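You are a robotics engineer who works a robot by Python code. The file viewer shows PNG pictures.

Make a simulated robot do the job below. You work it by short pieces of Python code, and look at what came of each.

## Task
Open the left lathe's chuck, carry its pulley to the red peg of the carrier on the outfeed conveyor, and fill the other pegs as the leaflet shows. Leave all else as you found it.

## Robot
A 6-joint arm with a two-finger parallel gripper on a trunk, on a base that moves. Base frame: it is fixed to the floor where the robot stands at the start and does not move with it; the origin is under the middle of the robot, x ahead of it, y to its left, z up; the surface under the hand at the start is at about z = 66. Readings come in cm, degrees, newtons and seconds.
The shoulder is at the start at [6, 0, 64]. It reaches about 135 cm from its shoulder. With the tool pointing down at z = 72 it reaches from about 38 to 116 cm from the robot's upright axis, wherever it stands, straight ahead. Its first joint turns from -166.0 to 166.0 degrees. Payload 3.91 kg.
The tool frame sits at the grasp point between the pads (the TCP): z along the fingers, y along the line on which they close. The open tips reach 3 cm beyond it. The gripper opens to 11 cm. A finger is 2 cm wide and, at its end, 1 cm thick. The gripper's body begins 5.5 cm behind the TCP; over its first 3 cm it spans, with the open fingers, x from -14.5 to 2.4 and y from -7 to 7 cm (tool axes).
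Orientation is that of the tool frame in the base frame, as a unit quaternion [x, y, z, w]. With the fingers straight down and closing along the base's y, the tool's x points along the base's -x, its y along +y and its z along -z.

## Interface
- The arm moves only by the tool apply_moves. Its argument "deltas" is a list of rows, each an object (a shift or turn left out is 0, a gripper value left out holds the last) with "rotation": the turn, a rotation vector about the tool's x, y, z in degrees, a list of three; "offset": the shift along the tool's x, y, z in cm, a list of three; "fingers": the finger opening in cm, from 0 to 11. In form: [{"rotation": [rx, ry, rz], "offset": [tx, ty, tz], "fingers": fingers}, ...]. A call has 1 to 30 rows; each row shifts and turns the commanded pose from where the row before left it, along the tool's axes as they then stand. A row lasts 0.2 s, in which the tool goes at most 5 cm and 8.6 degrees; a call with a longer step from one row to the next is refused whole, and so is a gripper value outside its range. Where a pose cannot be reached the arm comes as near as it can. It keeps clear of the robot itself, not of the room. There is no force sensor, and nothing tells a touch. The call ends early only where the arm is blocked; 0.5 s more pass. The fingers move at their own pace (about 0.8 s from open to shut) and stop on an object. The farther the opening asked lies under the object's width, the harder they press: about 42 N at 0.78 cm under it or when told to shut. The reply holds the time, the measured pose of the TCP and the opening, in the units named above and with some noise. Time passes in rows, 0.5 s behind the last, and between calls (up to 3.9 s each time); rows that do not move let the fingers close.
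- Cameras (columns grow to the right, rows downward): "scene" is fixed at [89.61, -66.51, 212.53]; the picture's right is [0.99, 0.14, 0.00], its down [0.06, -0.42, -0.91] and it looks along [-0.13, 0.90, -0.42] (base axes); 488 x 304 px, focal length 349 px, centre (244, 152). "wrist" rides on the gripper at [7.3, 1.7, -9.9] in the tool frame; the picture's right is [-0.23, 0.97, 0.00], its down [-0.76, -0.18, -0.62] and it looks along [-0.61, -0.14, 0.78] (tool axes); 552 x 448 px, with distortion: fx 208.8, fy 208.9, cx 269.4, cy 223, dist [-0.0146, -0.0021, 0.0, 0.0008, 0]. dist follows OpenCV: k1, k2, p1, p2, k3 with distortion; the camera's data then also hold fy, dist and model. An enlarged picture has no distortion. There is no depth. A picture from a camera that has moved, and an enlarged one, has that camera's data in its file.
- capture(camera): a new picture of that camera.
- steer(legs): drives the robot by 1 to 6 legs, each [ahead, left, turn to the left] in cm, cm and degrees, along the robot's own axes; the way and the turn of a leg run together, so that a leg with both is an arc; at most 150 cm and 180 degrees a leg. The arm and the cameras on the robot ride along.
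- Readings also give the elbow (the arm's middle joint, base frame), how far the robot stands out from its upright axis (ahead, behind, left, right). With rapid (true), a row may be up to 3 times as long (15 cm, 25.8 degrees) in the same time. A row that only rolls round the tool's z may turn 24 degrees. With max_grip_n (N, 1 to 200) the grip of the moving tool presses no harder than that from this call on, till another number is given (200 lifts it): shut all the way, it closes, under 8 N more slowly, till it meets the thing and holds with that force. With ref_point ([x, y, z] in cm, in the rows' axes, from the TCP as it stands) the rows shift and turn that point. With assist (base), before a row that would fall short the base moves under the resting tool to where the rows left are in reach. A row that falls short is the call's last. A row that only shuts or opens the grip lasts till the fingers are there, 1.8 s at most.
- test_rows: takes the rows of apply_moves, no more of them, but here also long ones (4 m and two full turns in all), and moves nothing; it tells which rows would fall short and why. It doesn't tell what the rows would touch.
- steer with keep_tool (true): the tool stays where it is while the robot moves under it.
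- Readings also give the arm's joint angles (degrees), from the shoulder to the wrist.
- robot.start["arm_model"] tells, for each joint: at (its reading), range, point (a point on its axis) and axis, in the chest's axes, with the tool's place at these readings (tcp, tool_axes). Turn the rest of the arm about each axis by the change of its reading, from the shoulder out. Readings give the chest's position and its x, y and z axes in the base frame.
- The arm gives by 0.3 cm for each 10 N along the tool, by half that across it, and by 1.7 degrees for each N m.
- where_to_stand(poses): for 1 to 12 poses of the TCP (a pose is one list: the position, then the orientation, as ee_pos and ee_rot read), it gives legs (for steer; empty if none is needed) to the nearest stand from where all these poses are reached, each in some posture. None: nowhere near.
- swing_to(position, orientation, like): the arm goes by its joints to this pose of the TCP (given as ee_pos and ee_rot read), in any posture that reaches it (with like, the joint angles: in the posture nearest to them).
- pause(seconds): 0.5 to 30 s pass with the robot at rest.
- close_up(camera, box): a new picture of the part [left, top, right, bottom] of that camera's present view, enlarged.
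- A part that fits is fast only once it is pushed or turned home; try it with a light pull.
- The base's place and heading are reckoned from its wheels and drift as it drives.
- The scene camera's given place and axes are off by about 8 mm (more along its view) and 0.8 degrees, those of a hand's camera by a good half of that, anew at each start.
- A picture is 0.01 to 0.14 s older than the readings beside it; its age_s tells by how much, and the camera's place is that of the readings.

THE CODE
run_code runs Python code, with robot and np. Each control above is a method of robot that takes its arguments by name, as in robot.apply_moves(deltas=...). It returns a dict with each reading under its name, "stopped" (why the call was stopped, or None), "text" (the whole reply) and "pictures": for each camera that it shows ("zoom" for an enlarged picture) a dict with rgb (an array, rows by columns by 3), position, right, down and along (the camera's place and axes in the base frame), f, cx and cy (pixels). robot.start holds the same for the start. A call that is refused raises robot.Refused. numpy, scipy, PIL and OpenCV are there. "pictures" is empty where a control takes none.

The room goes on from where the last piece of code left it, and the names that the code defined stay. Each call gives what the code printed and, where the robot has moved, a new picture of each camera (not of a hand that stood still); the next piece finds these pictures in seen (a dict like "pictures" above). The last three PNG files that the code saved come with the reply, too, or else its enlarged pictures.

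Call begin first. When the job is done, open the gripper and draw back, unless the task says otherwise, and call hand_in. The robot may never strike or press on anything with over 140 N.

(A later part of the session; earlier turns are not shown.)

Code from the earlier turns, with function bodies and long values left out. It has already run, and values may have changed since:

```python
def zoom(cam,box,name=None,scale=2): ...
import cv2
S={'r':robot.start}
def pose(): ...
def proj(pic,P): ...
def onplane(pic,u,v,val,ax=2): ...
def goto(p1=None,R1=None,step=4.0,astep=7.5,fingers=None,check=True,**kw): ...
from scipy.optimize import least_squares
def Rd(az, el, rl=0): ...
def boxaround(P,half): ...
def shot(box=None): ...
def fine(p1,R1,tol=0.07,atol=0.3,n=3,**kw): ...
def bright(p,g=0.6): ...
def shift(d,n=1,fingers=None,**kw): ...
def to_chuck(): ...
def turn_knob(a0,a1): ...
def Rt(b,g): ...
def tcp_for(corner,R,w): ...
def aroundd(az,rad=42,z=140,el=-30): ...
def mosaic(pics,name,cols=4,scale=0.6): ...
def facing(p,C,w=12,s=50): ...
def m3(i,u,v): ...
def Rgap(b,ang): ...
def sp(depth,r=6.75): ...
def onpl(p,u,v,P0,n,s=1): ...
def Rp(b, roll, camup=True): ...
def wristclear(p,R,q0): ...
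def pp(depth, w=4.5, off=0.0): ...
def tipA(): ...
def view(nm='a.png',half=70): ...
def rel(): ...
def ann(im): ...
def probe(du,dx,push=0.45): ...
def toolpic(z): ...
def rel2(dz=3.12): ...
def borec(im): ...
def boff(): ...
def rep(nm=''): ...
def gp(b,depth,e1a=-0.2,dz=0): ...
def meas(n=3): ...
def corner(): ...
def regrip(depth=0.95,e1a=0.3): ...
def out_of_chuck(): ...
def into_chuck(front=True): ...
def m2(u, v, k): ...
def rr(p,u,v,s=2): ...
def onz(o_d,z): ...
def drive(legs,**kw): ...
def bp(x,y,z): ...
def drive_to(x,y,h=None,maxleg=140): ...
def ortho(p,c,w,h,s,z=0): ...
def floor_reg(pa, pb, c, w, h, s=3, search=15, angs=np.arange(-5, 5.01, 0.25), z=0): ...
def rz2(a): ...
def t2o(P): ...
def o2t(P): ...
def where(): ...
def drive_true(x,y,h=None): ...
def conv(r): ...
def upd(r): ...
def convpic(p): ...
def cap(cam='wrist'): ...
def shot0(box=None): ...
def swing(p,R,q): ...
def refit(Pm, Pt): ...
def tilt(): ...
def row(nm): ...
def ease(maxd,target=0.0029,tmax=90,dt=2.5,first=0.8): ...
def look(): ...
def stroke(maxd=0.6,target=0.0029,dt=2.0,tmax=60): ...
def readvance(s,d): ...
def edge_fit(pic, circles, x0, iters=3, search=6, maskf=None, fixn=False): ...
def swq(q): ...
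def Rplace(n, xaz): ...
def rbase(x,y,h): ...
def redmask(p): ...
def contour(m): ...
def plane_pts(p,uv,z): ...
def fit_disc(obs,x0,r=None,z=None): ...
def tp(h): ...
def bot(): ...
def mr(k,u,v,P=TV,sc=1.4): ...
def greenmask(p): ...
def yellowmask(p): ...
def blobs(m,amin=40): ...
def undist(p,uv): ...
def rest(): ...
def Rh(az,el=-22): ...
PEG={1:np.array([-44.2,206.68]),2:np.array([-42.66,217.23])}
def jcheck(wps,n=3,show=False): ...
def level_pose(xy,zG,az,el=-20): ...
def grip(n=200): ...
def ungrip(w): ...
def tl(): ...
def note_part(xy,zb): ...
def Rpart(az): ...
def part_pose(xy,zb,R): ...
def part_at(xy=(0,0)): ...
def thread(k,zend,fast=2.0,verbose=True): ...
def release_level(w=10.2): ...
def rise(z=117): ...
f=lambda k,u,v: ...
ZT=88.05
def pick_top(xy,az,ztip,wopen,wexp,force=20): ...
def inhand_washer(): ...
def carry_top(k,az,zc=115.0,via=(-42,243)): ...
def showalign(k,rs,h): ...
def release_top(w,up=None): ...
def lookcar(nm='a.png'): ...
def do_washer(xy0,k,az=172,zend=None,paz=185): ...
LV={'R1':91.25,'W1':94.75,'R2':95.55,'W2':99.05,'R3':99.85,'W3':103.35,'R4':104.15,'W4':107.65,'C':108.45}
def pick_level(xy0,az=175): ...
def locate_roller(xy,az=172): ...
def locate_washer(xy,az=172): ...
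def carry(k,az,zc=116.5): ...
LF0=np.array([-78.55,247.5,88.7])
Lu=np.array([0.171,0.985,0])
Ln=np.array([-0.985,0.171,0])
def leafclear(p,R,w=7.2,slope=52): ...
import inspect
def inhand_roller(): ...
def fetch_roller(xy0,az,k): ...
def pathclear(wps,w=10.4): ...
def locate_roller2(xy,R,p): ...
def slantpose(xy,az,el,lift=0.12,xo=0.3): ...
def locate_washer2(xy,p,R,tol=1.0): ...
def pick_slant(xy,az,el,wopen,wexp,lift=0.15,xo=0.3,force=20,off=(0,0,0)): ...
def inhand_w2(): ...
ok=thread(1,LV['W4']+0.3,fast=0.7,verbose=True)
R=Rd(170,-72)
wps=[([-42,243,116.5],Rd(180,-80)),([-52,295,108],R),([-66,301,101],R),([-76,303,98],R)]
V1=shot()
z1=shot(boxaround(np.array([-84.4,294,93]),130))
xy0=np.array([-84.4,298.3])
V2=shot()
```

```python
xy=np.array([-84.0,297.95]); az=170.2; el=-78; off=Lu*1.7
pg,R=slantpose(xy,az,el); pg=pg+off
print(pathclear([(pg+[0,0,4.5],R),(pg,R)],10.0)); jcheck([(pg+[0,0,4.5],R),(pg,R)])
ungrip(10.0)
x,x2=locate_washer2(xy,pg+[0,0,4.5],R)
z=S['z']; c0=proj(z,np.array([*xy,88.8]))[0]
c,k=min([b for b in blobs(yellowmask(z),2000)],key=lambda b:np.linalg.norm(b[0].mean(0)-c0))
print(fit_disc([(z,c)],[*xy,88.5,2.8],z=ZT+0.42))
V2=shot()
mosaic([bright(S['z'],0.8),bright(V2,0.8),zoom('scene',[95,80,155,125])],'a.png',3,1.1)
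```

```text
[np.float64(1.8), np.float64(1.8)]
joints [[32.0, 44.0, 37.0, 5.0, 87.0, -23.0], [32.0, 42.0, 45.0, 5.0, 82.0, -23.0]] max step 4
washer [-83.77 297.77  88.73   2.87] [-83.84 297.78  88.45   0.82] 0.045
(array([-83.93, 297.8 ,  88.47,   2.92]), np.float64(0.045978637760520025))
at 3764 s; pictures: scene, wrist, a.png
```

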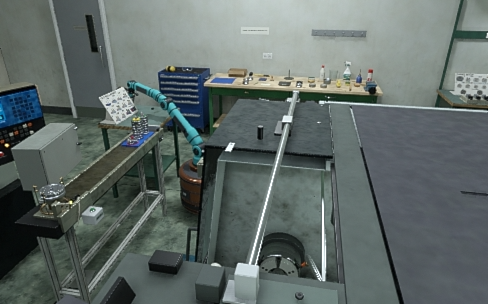

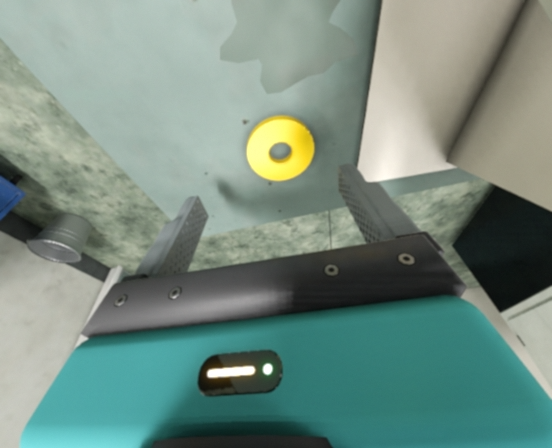

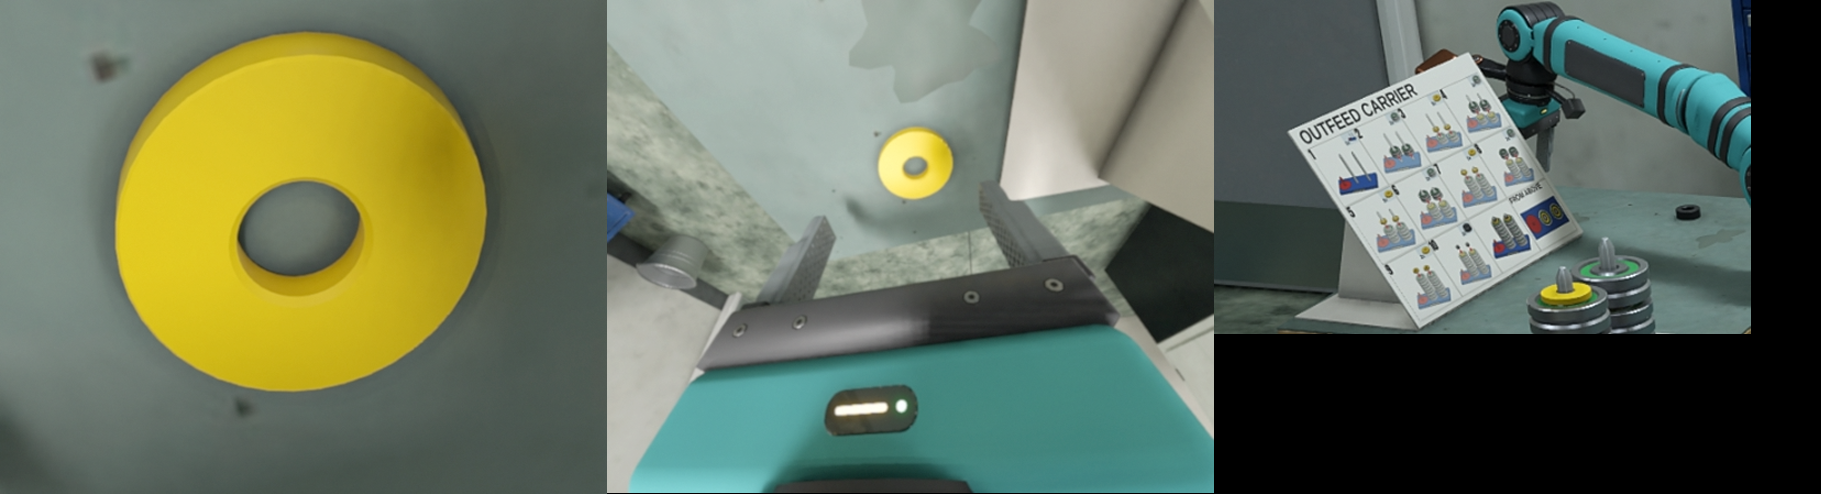

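```python
xy=np.array([-83.93,297.8]); off=Lu*1.55
p,R=slantpose(xy,az,el,0.17,0.15); p=p+off
fine(p+[0,0,1.3],R,step=1.2,n=1); b=tl()
shift([0,0,-(pose()[0][2]-p[2])],2); d=tl()-b; print('load',d,pose()[0]-p)
if np.linalg.norm(d)>2.5: shift([0,0,0.15],1); print(tl()-b)
upd(robot.apply_moves(deltas=[{'fingers':w} for w in (9.2,8.4,7.7,7.0,6.4)],max_grip_n=20))
w=grip(20); print('w',w); assert abs(w-5.5)<0.3
note_part(xy+off[:2],ZT); shift([0.3,0.6,2.5],3); rest(); inhand_w2(); print(grip(200))
mosaic([bright(S['G'],0.8),bright(shot(),0.8)],'a.png',2,1.0)
```

```text
err [-0.02 -0.04  0.01] [-0.2   0.1   0.05] w 9.94
load [0. 0.] [0.15 0.14 0.12]
w 5.47
in hand [0.14 0.22 3.65] [ 0.21 -0.    0.98]
hole in hand [-0.47 -0.05  0.95] was [-0.62  0.    3.6 ]
5.45
at 3772 s; pictures: scene, wrist, a.png
```

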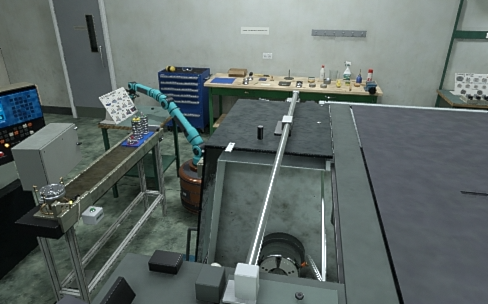

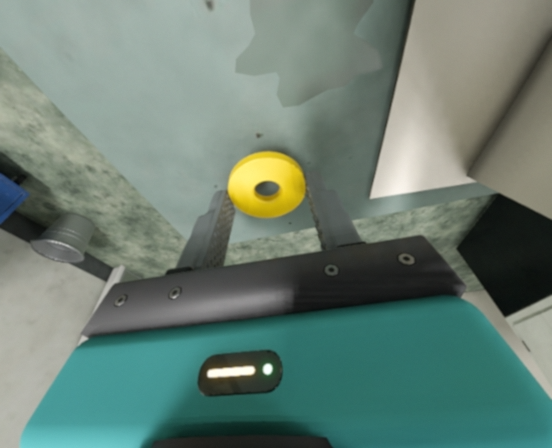

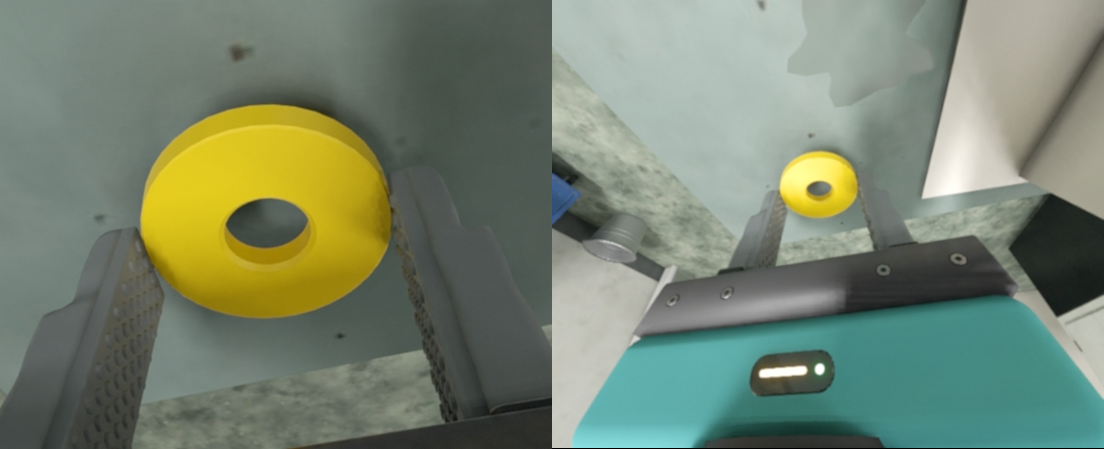

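```python
R=pose()[1]
wps=[(part_pose([-76,302],94,R),R),(part_pose([-60,300],98,R),R),(part_pose([-52,288],101,R),R)]
pc=pathclear(wps,5.5); print(pc); assert min(pc)>1.5
for w in wps: goto(*w,step=2.5)
carry_top(2,185); inhand_w2()
ok=thread(2,LV['W4']+0.3,fast=0.7,verbose=True); print(ok)
if ok: release_top(7.0)
lookcar()
```

```text
[np.float64(2.0), np.float64(5.6), np.float64(13.4)]
joints [[39.0, 6.0, 87.0, 6.0, 77.0, -30.0], [-4.0, -16.0, 93.0, 0.0, 91.0, -1.0], [-35.0, -7.0, 87.0, -6.0, 90.0, 29.0]] max step 4
err [ 0.02 -0.07  0.04] [ 0.18 -0.26 -0.31] w 5.45
part [ -0.04   0.06 112.41] [-19.6  -7.2]
hole in hand [-0.48  0.06  1.  ] was [-0.47  0.    3.6 ]
  z 111.7 [  0.02   0.07 111.69] [-2. -0.] 5.45
  z 111.0 [ -0.21   0.03 111.13] [-2. -0.] 5.45
  z 110.3 [ -0.06   0.09 110.37] [ 1. -1.] 5.45
  z 109.6 [ -0.13   0.07 109.5 ] [ 3. -2.] 5.45
    give [ 0.08 -0.04] [ 3. -2.]
  z 108.9 [ -0.03   0.08 108.88] [ 1. -1.] 5.45
  z 108.6 [ -0.     0.15 108.67] [ 0. -1.] 5.45
threaded [ -0.     0.15 108.67] corr [ 0.08 -0.04]
True
at 3792 s; pictures: scene, wrist, a.png
```

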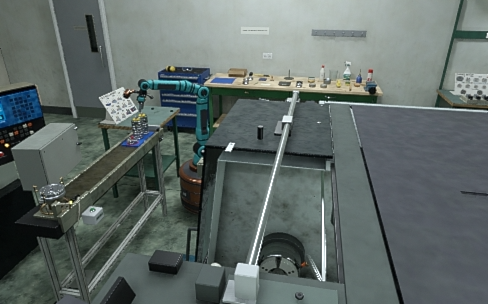

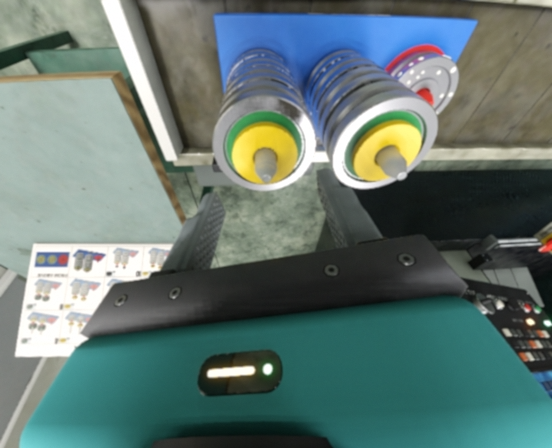

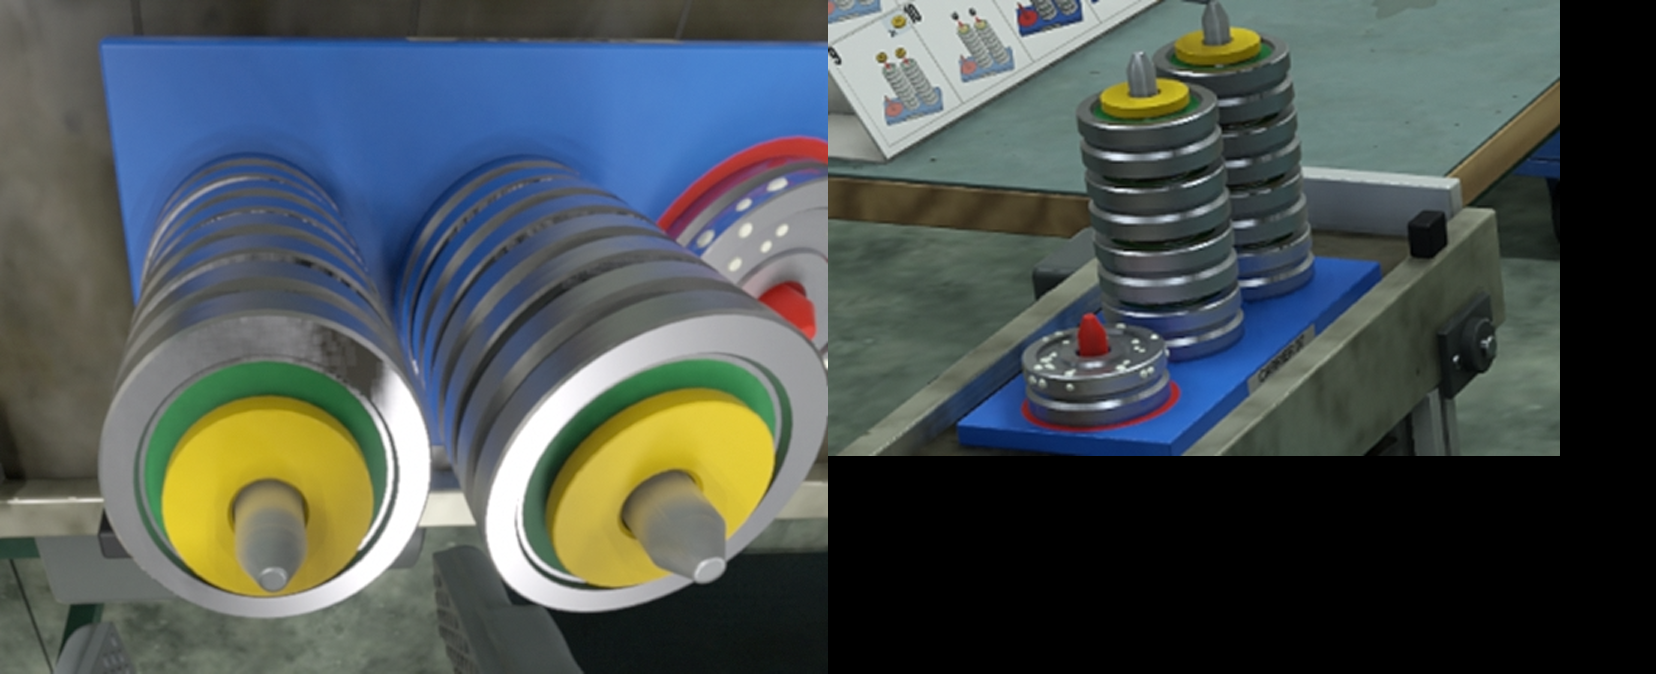

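```python
goto([-42,243,116.5],Rd(178,-88))
c0=np.array([-35.6,291.3]); R=Rd(170,-70)
goto([-33,290.5,97.5],R); rest(); Za=shot(boxaround(np.array([*c0,89]),45))
R=Rd(170,-90); goto(np.array([*c0,97.5])-R.apply([4.5,0,0]),R); rest(); Zb=shot(boxaround(np.array([*c0,89]),45))
mosaic([bright(Za,0.6),bright(Zb,0.6),zoom('scene',[108,100,134,122])],'a.png',3,1.1)
```

```text
at 3800 s; pictures: scene, wrist, a.png
```

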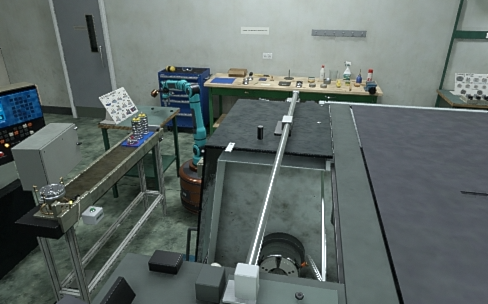

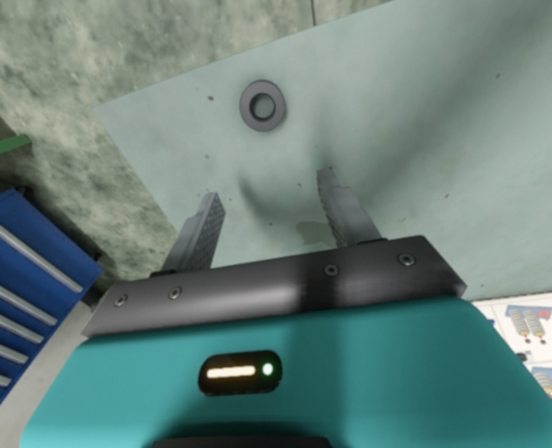

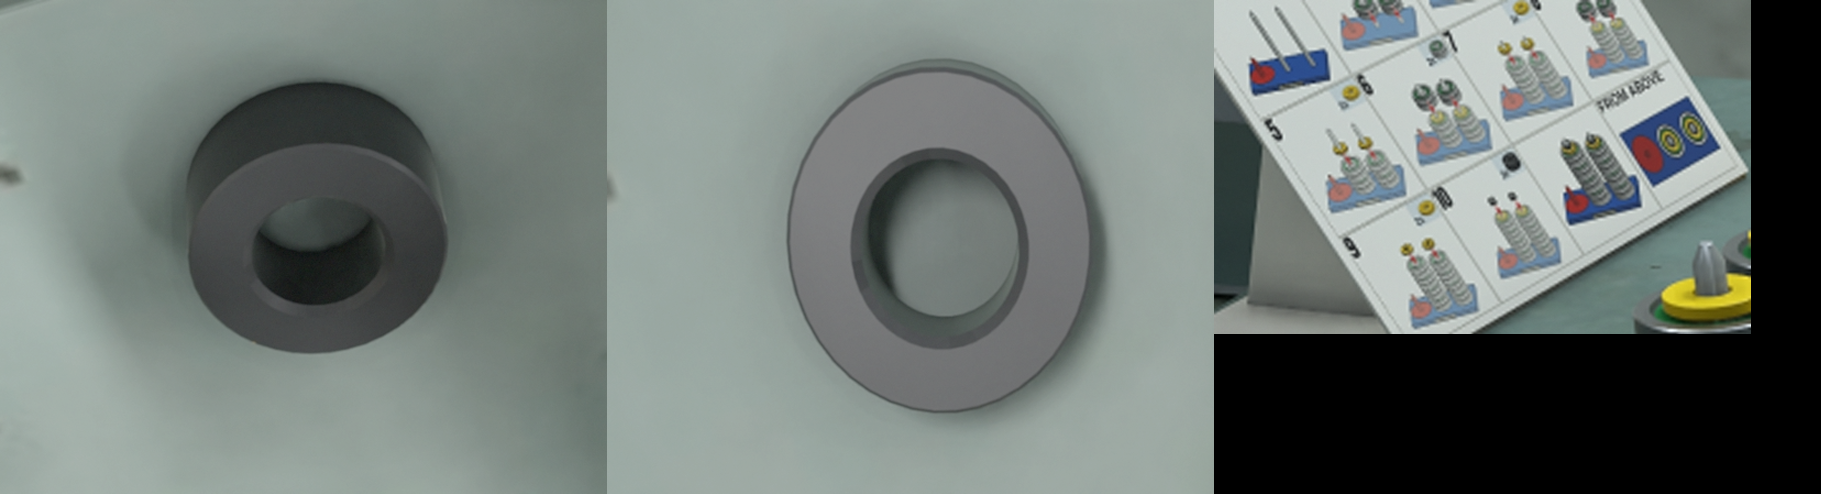

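```python
def collarmask(z):
    a=cv2.GaussianBlur(z['rgb'].astype(np.float32),(0,0),1.2); r,g,b=a[...,0],a[...,1],a[...,2]
    m=(((r+b)/2-g)/(g+5)>-0.012).astype(np.uint8)
    return cv2.morphologyEx(m,cv2.MORPH_OPEN,np.ones((7,7),np.uint8))
ma,mb=collarmask(Za),collarmask(Zb)
mosaic([np.dstack([ma*255]*3).astype(np.uint8),np.dstack([mb*255]*3).astype(np.uint8)],'a.png',2,1.0)
```

```text
at 3800 s; pictures: a.png
```

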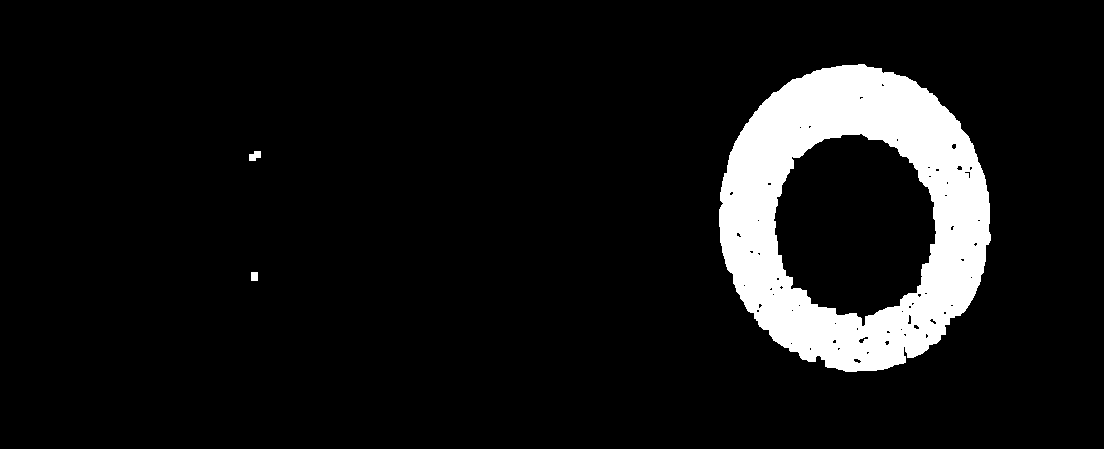

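```python
def collarmask(z,t=-0.03):
    a=cv2.GaussianBlur(z['rgb'].astype(np.float32),(0,0),1.8); r,g,b=a[...,0],a[...,1],a[...,2]
    m=(((r+b)/2-g)/(g+5)>t).astype(np.uint8)
    m=cv2.morphologyEx(m,cv2.MORPH_CLOSE,np.ones((7,7),np.uint8))
    return cv2.morphologyEx(m,cv2.MORPH_OPEN,np.ones((7,7),np.uint8))
c,k=blobs(collarmask(Zb),3000)[0]
pa=np.array([(189,255),(318,144),(446,243),(312,352),(230,173),(405,170),(225,322),(405,322)])/1.1
x,res=fit_disc([(Zb,c[::40]),(Za,pa)],[*c0,89.7,1.7]); print(x.round(2),res)
for zz in (89.5,89.75,90): print(zz,fit_disc([(Zb,c)],[*c0,zz,1.7],z=zz)[0].round(2),fit_disc([(Zb,k)],[*c0,zz,1.],z=zz)[0].round(2),fit_disc([(Za,pa)],[*c0,zz,1.7],z=zz)[0].round(2))
print(plane_pts(Za,np.array([[316,82]])/1.1,ZT).round(2))
```

```text
[-35.54 290.77  89.29   1.74] 0.008114013994985347
89.5 [-35.52 290.74  89.5    1.72] [-35.52 290.74  89.5    0.94] [-35.34 290.81  89.5    1.74]
89.75 [-35.48 290.72  89.75   1.7 ] [-35.48 290.71  89.75   0.93] [-35.13 290.75  89.75   1.72]
90 [-35.45 290.7   90.     1.67] [-35.45 290.69  90.     0.91] [-34.93 290.68  90.     1.69]
[[-33.87 290.11  88.05]]
at 3800 s; pictures: none, as the robot has not moved
```

```python
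xy=np.array([-35.54,290.77])
pick_top(xy,170,ZT+0.3,5.6,3.45,force=20); rest(); print(grip(60))
G=toolpic(shot(boxaround(pose()[0]+pose()[1].apply([0,0,2.5]),40)))
mosaic([bright(G,0.6),bright(shot(),0.8)],'a.png',2,1.0); print(S['B'])
```

```text
err [ 0.01  0.18 -0.2 ] [0.02 0.34 0.11] w 5.64
w 3.49 z 91.53
in hand [-0.16  0.01  3.48] [-0. -0.  1.]
3.47
[-0.16  0.    3.48]
at 3808 s; pictures: scene, wrist, a.png
```

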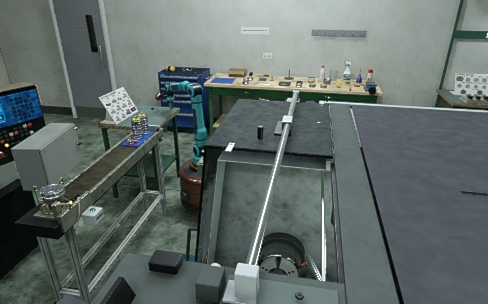

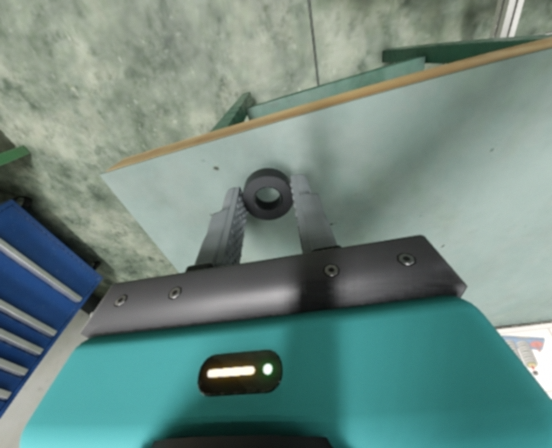

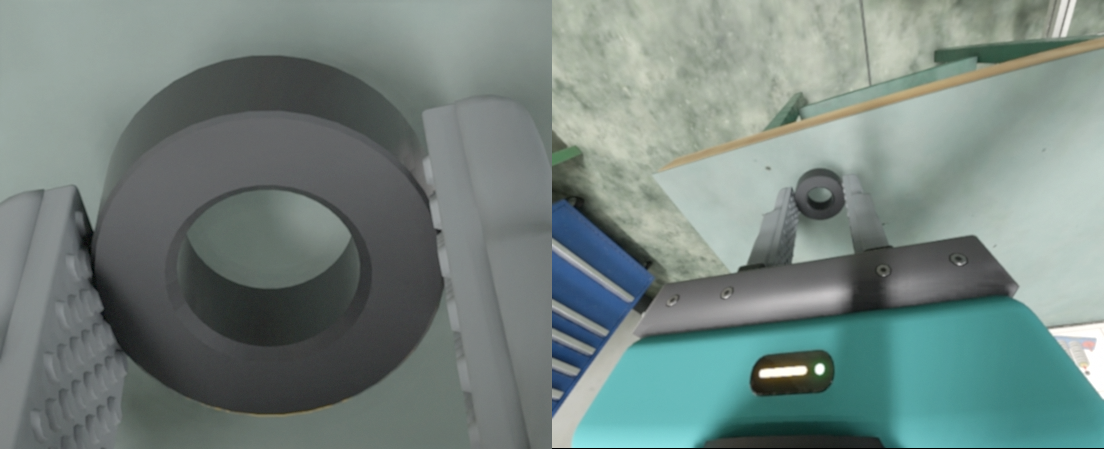

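```python
for h in (1.2,1.4,1.6):
    zt=S['B'][2]-h
    P=plane_pts(G,np.array([(268,111),(272,414),(92,262),(443,260),(150,152),(390,152),(150,372),(395,370)],float),zt)[:,:2]
    s=least_squares(lambda x:np.linalg.norm(P-x[:2],axis=1)-x[2],[0,0,1.7]); 
    Pb=plane_pts(G,np.array([(268,55),(180,80),(360,82)],float),S['B'][2]-0.05)[:,:2]
    print(h,s.x.round(2),np.linalg.norm(Pb-s.x[:2],axis=1).round(2))
    Ph=plane_pts(G,np.array([(268,190),(268,346),(179,268),(359,266)],float),zt+0.1)[:,:2]; print('  bore',np.linalg.norm(Ph-s.x[:2],axis=1).round(2))
```

```text
1.2 [-0.21 -0.04  1.79] [1.86 1.83 1.82]
  bore [0.91 0.96 0.92 0.92]
1.4 [-0.09 -0.01  1.76] [1.73 1.72 1.71]
  bore [0.89 0.95 0.91 0.91]
1.6 [0.03 0.02 1.74] [1.61 1.62 1.61]
  bore [0.88 0.93 0.9  0.89]
at 3808 s; pictures: none, as the robot has not moved
```

```python
S['B'][0]=-0.1
carry_top(1,185)
ok=thread(1,LV['C']+0.1,fast=0.5,verbose=True); print(ok)
G=shot(boxaround(pose()[0]+pose()[1].apply([0,0,2.5]),55))
mosaic([bright(G,0.6),zoom('scene',[126,108,150,128])],'a.png',2,1.2)
```

```text
joints [[49.0, -0.0, 93.0, -0.0, 87.0, -39.0], [-4.0, -11.0, 89.0, -0.0, 102.0, -1.0], [-40.0, 4.0, 75.0, -0.0, 101.0, 35.0]] max step 4
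err [0.14 0.12 0.08] [-0.44 -0.27  0.06] w 3.49
part [ -0.16  -0.1  112.37] [-27.1 -14.7]
  z 111.7 [ -0.11  -0.22 111.84] [0. 0.] 3.44
  z 111.0 [ -0.08  -0.01 110.98] [0. 0.] 3.47
  z 110.3 [ -0.07  -0.02 110.5 ] [3. 1.] 3.47
    give [0.07 0.03] [3. 1.]
  z 109.6 [ -0.04  -0.04 109.82] [4. 1.] 3.47
    give [0.1  0.03] [4. 1.]
  z 109.3 [ -0.07  -0.11 109.41] [-0.  3.] 3.47
    give [-0.    0.08] [0. 0.]
threaded [ -0.13   0.11 109.42] corr [0.17 0.13]
True
at 3822 s; pictures: scene, wrist, a.png
```

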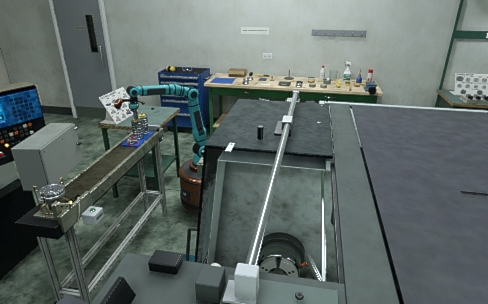

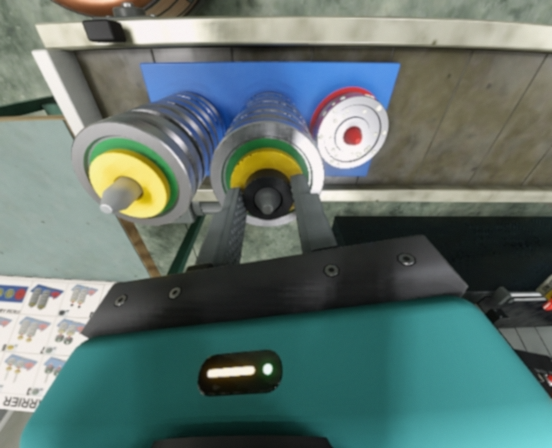

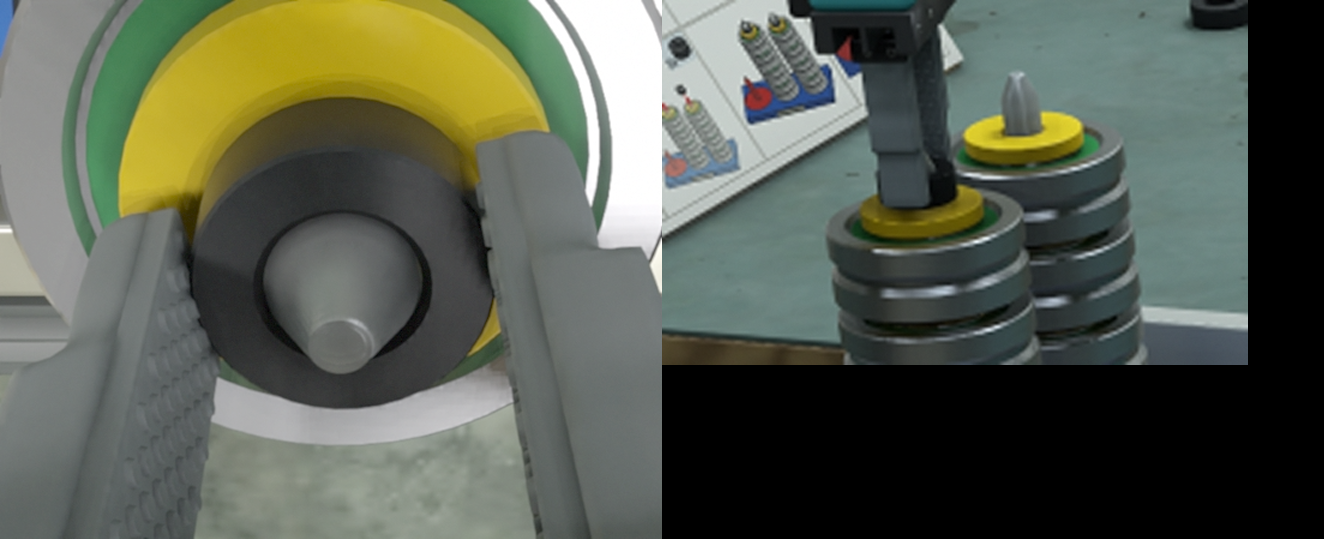

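```python
def seat(k,nmax=6):
    b=tl()
    for i in range(nmax):
        shift([0,0,-0.15],1); d=tl()-b; print(part_at(PEG[k]),d)
        if np.linalg.norm(d)>4.5: break
seat(1)
release_top(5.5); rest()
z=shot(boxaround(np.array([*PEG[1],109]),60))
mosaic([bright(z,0.7),zoom('scene',[126,108,150,128])],'a.png',2,1.2)
```

```text
[  0.04   0.01 109.28] [0. 0.]
[ -0.01   0.   109.28] [0. 0.]
[ -0.04  -0.02 109.27] [-1.1  0.9]
[ -0.04  -0.02 109.27] [1.8 3.1]
[ -0.04  -0.02 109.27] [3.9 1.2]
[ -0.04  -0.02 109.27] [3.9 1.2]
at 3827 s; pictures: scene, wrist, a.png
```

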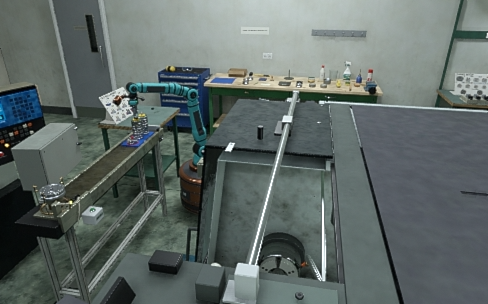

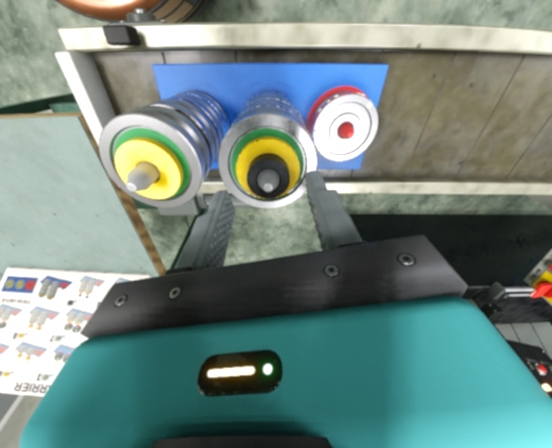

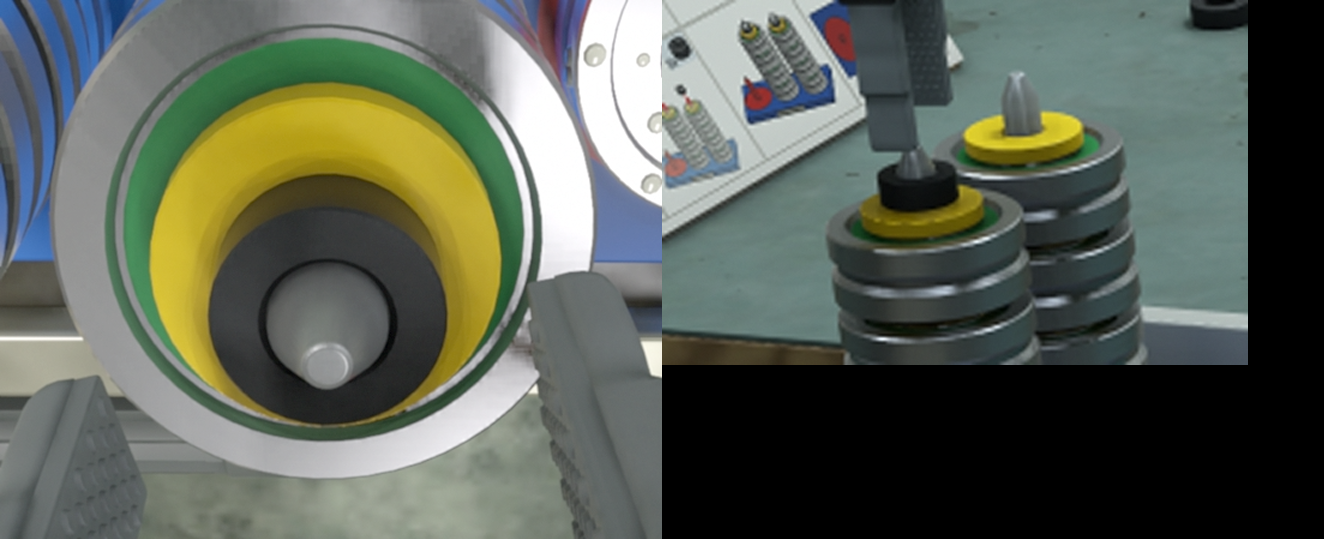

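```python
goto([-42,243,116.5],Rd(178,-90))
c0=np.array([-59.3,298.2]); az=150; R=Rd(az,-90)
wps=[([-50,288,105],R),(np.array([*c0,97.0])-R.apply([4.0,0,0]),R),([*c0,91.4],R)]
print(pathclear(wps,5.6)); jcheck(wps)
goto(*wps[0]); goto(*wps[1]); rest(); Zb=shot(boxaround(np.array([*c0,89]),50))
mosaic([bright(Zb,0.6),np.dstack([collarmask(Zb)*255]*3).astype(np.uint8)],'a.png',2,1.0)
for c,k in blobs(collarmask(Zb),3000):
    print(fit_disc([(Zb,c)],[*c0,89.45,1.7],z=89.45),fit_disc([(Zb,k)],[*c0,89.45,1.],z=89.45))
```

```text
[np.float64(18.3), np.float64(11.4), np.float64(10.2)]
joints [[38.0, 9.0, 83.0, 0.0, 89.0, -8.0], [39.0, 27.0, 65.0, 0.0, 88.0, -9.0], [40.0, 23.0, 77.0, 0.0, 80.0, -10.0]] max step 4
(array([-58.92, 297.95,  89.45,   1.73]), np.float64(0.0035373882214080332)) (array([-58.92, 297.94,  89.45,   0.93]), np.float64(0.005083451308322551))
at 3836 s; pictures: scene, wrist, a.png
```

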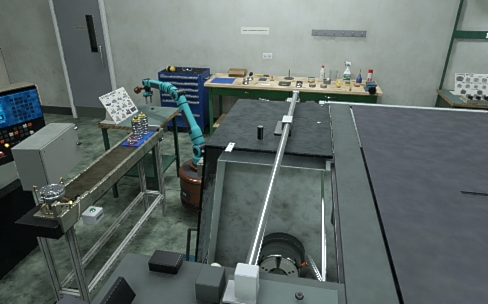

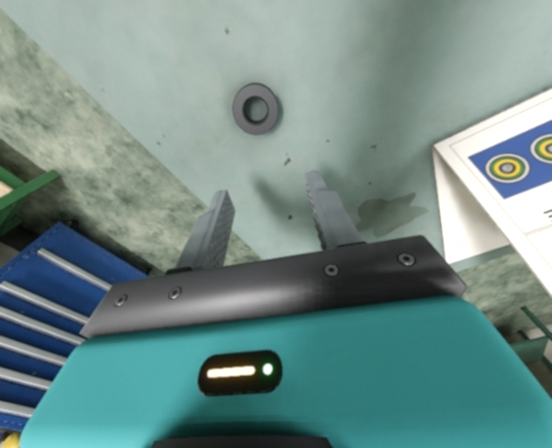

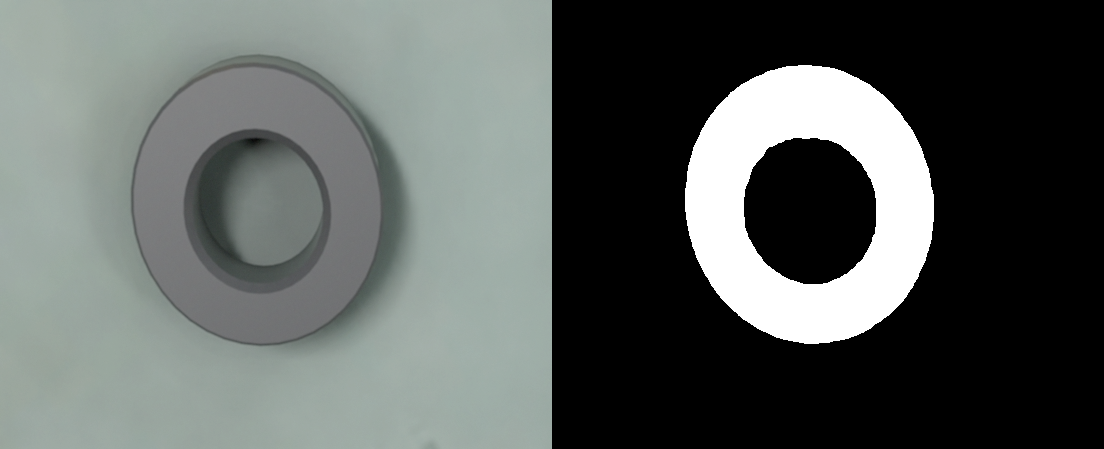

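```python
xy=np.array([-58.92,297.95])
pick_top(xy,az,ZT+0.3,5.6,3.45,force=20); rest(); print(grip(60))
G=toolpic(shot(boxaround(pose()[0]+pose()[1].apply([0,0,2.5]),40)))
R=pose()[1]; goto(part_pose([-52,288],99,R),R,step=2.5)
carry_top(2,185)
mosaic([bright(G,0.6),bright(shot(boxaround(pose()[0]+pose()[1].apply([0,0,2.5]),40)),0.7)],'a.png',2,1.0); print(S['B'])
```

```text
err [-0.11  0.09  0.03] [-0.27 -0.18 -0.1 ] w 5.58
w 3.46 z 91.48
in hand [-0.12 -0.04  3.43] [-0.  0.  1.]
3.45
joints [[37.0, 10.0, 81.0, -0.0, 89.0, -8.0], [-4.0, -11.0, 89.0, -0.0, 102.0, -1.0], [-32.0, -3.0, 83.0, -0.0, 101.0, 27.0]] max step 4
err [ 0.09 -0.    0.07] [-0.34 -0.02  0.06] w 3.45
part [ -0.09   0.02 112.38] [-24.5  -9.5]
[-0.12  0.    3.43]
at 3855 s; pictures: scene, wrist, a.png
```

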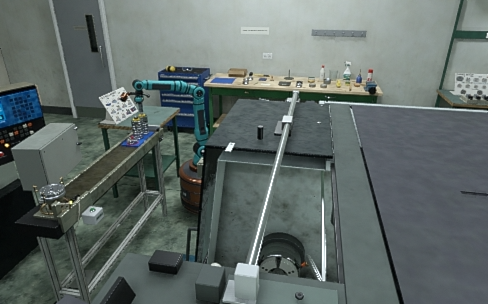

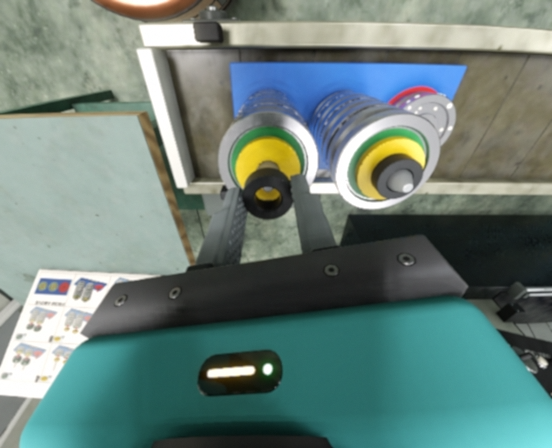

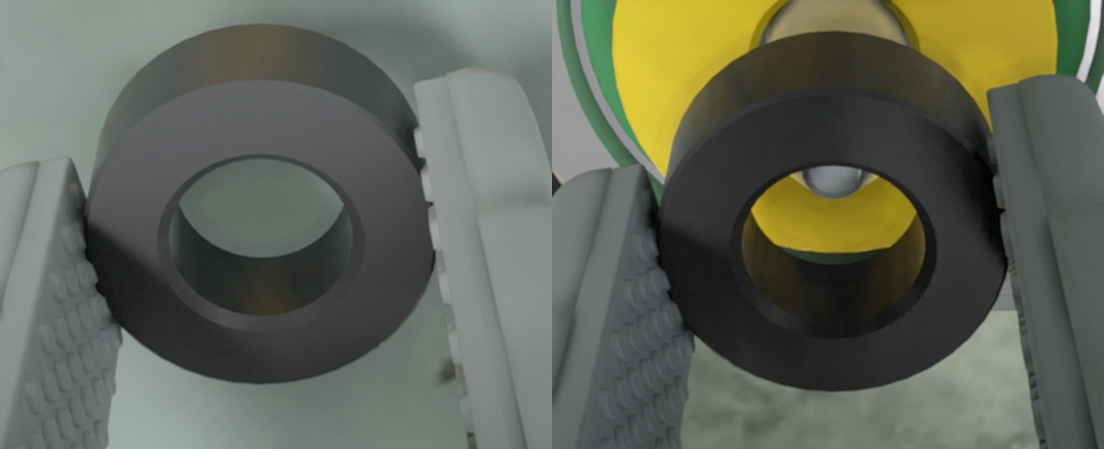

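```python
ok=thread(2,LV['C']+0.1,fast=0.5,verbose=True); print(ok)
if ok:
    seat(2,4); release_top(5.5); rest()
    goto([-30,212,117],Rd(180,-60)); rest()
    z=shot(boxaround(np.array([-43.5,208,100]),130))
    mosaic([bright(z,0.8),zoom('scene',[113,108,167,148])],'a.png',2,1.5)
```

```text
z 111.7 [  0.02   0.09 111.68] [1. 1.] 3.45
  z 111.0 [ -0.01   0.   111.  ] [1. 1.] 3.45
  z 110.3 [ -0.06   0.05 110.23] [0. 0.] 3.45
  z 109.6 [  0.06   0.15 109.57] [-1. -0.] 3.45
  z 109.3 [ -0.06  -0.19 109.26] [0. 1.] 3.45
threaded [ -0.06  -0.19 109.26] corr [0. 0.]
True
[ -0.05   0.04 109.29] [0. 0.]
[ -0.05   0.04 109.29] [-0.1  1. ]
[ -0.06   0.04 109.29] [1.9 1.1]
[ -0.06   0.04 109.29] [6.9 1.4]
at 3866 s; pictures: scene, wrist, a.png
```

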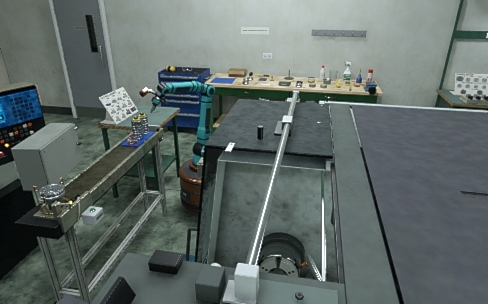

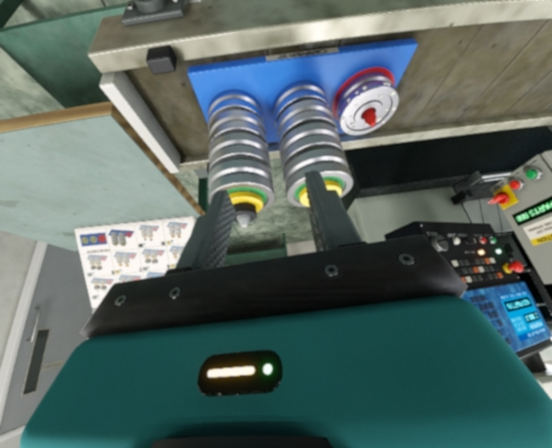

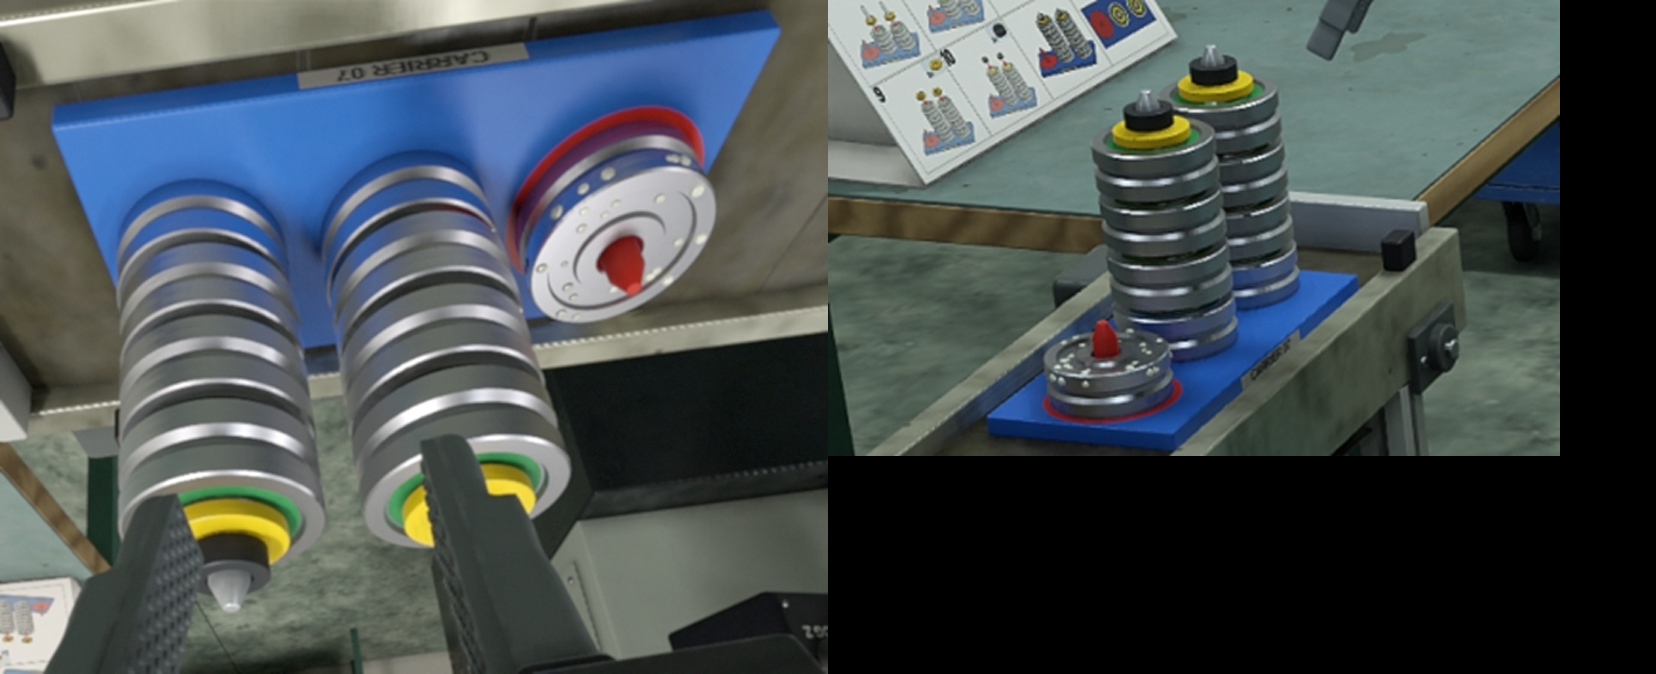

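```python
import os,glob
fs=sorted(glob.glob('*.png'),key=os.path.getmtime); print(os.getcwd(),len(fs)); print([f for f in fs if not f[0].isdigit()]); print([f for f in fs if f[0].isdigit()][:40])
mosaic([bright(zoom('scene',[240,235,320,300]),0.7),bright(zoom('scene',[100,225,260,304]),0.8),zoom('scene',[0,80,110,230]),zoom('scene',[190,60,390,150])],'a.png',2,1.5)
```

```text
/workdir/runs/start0 5
['c.png', 's.png', 'w.png', 'b.png', 'a.png']
[]
at 3866 s; pictures: a.png
```

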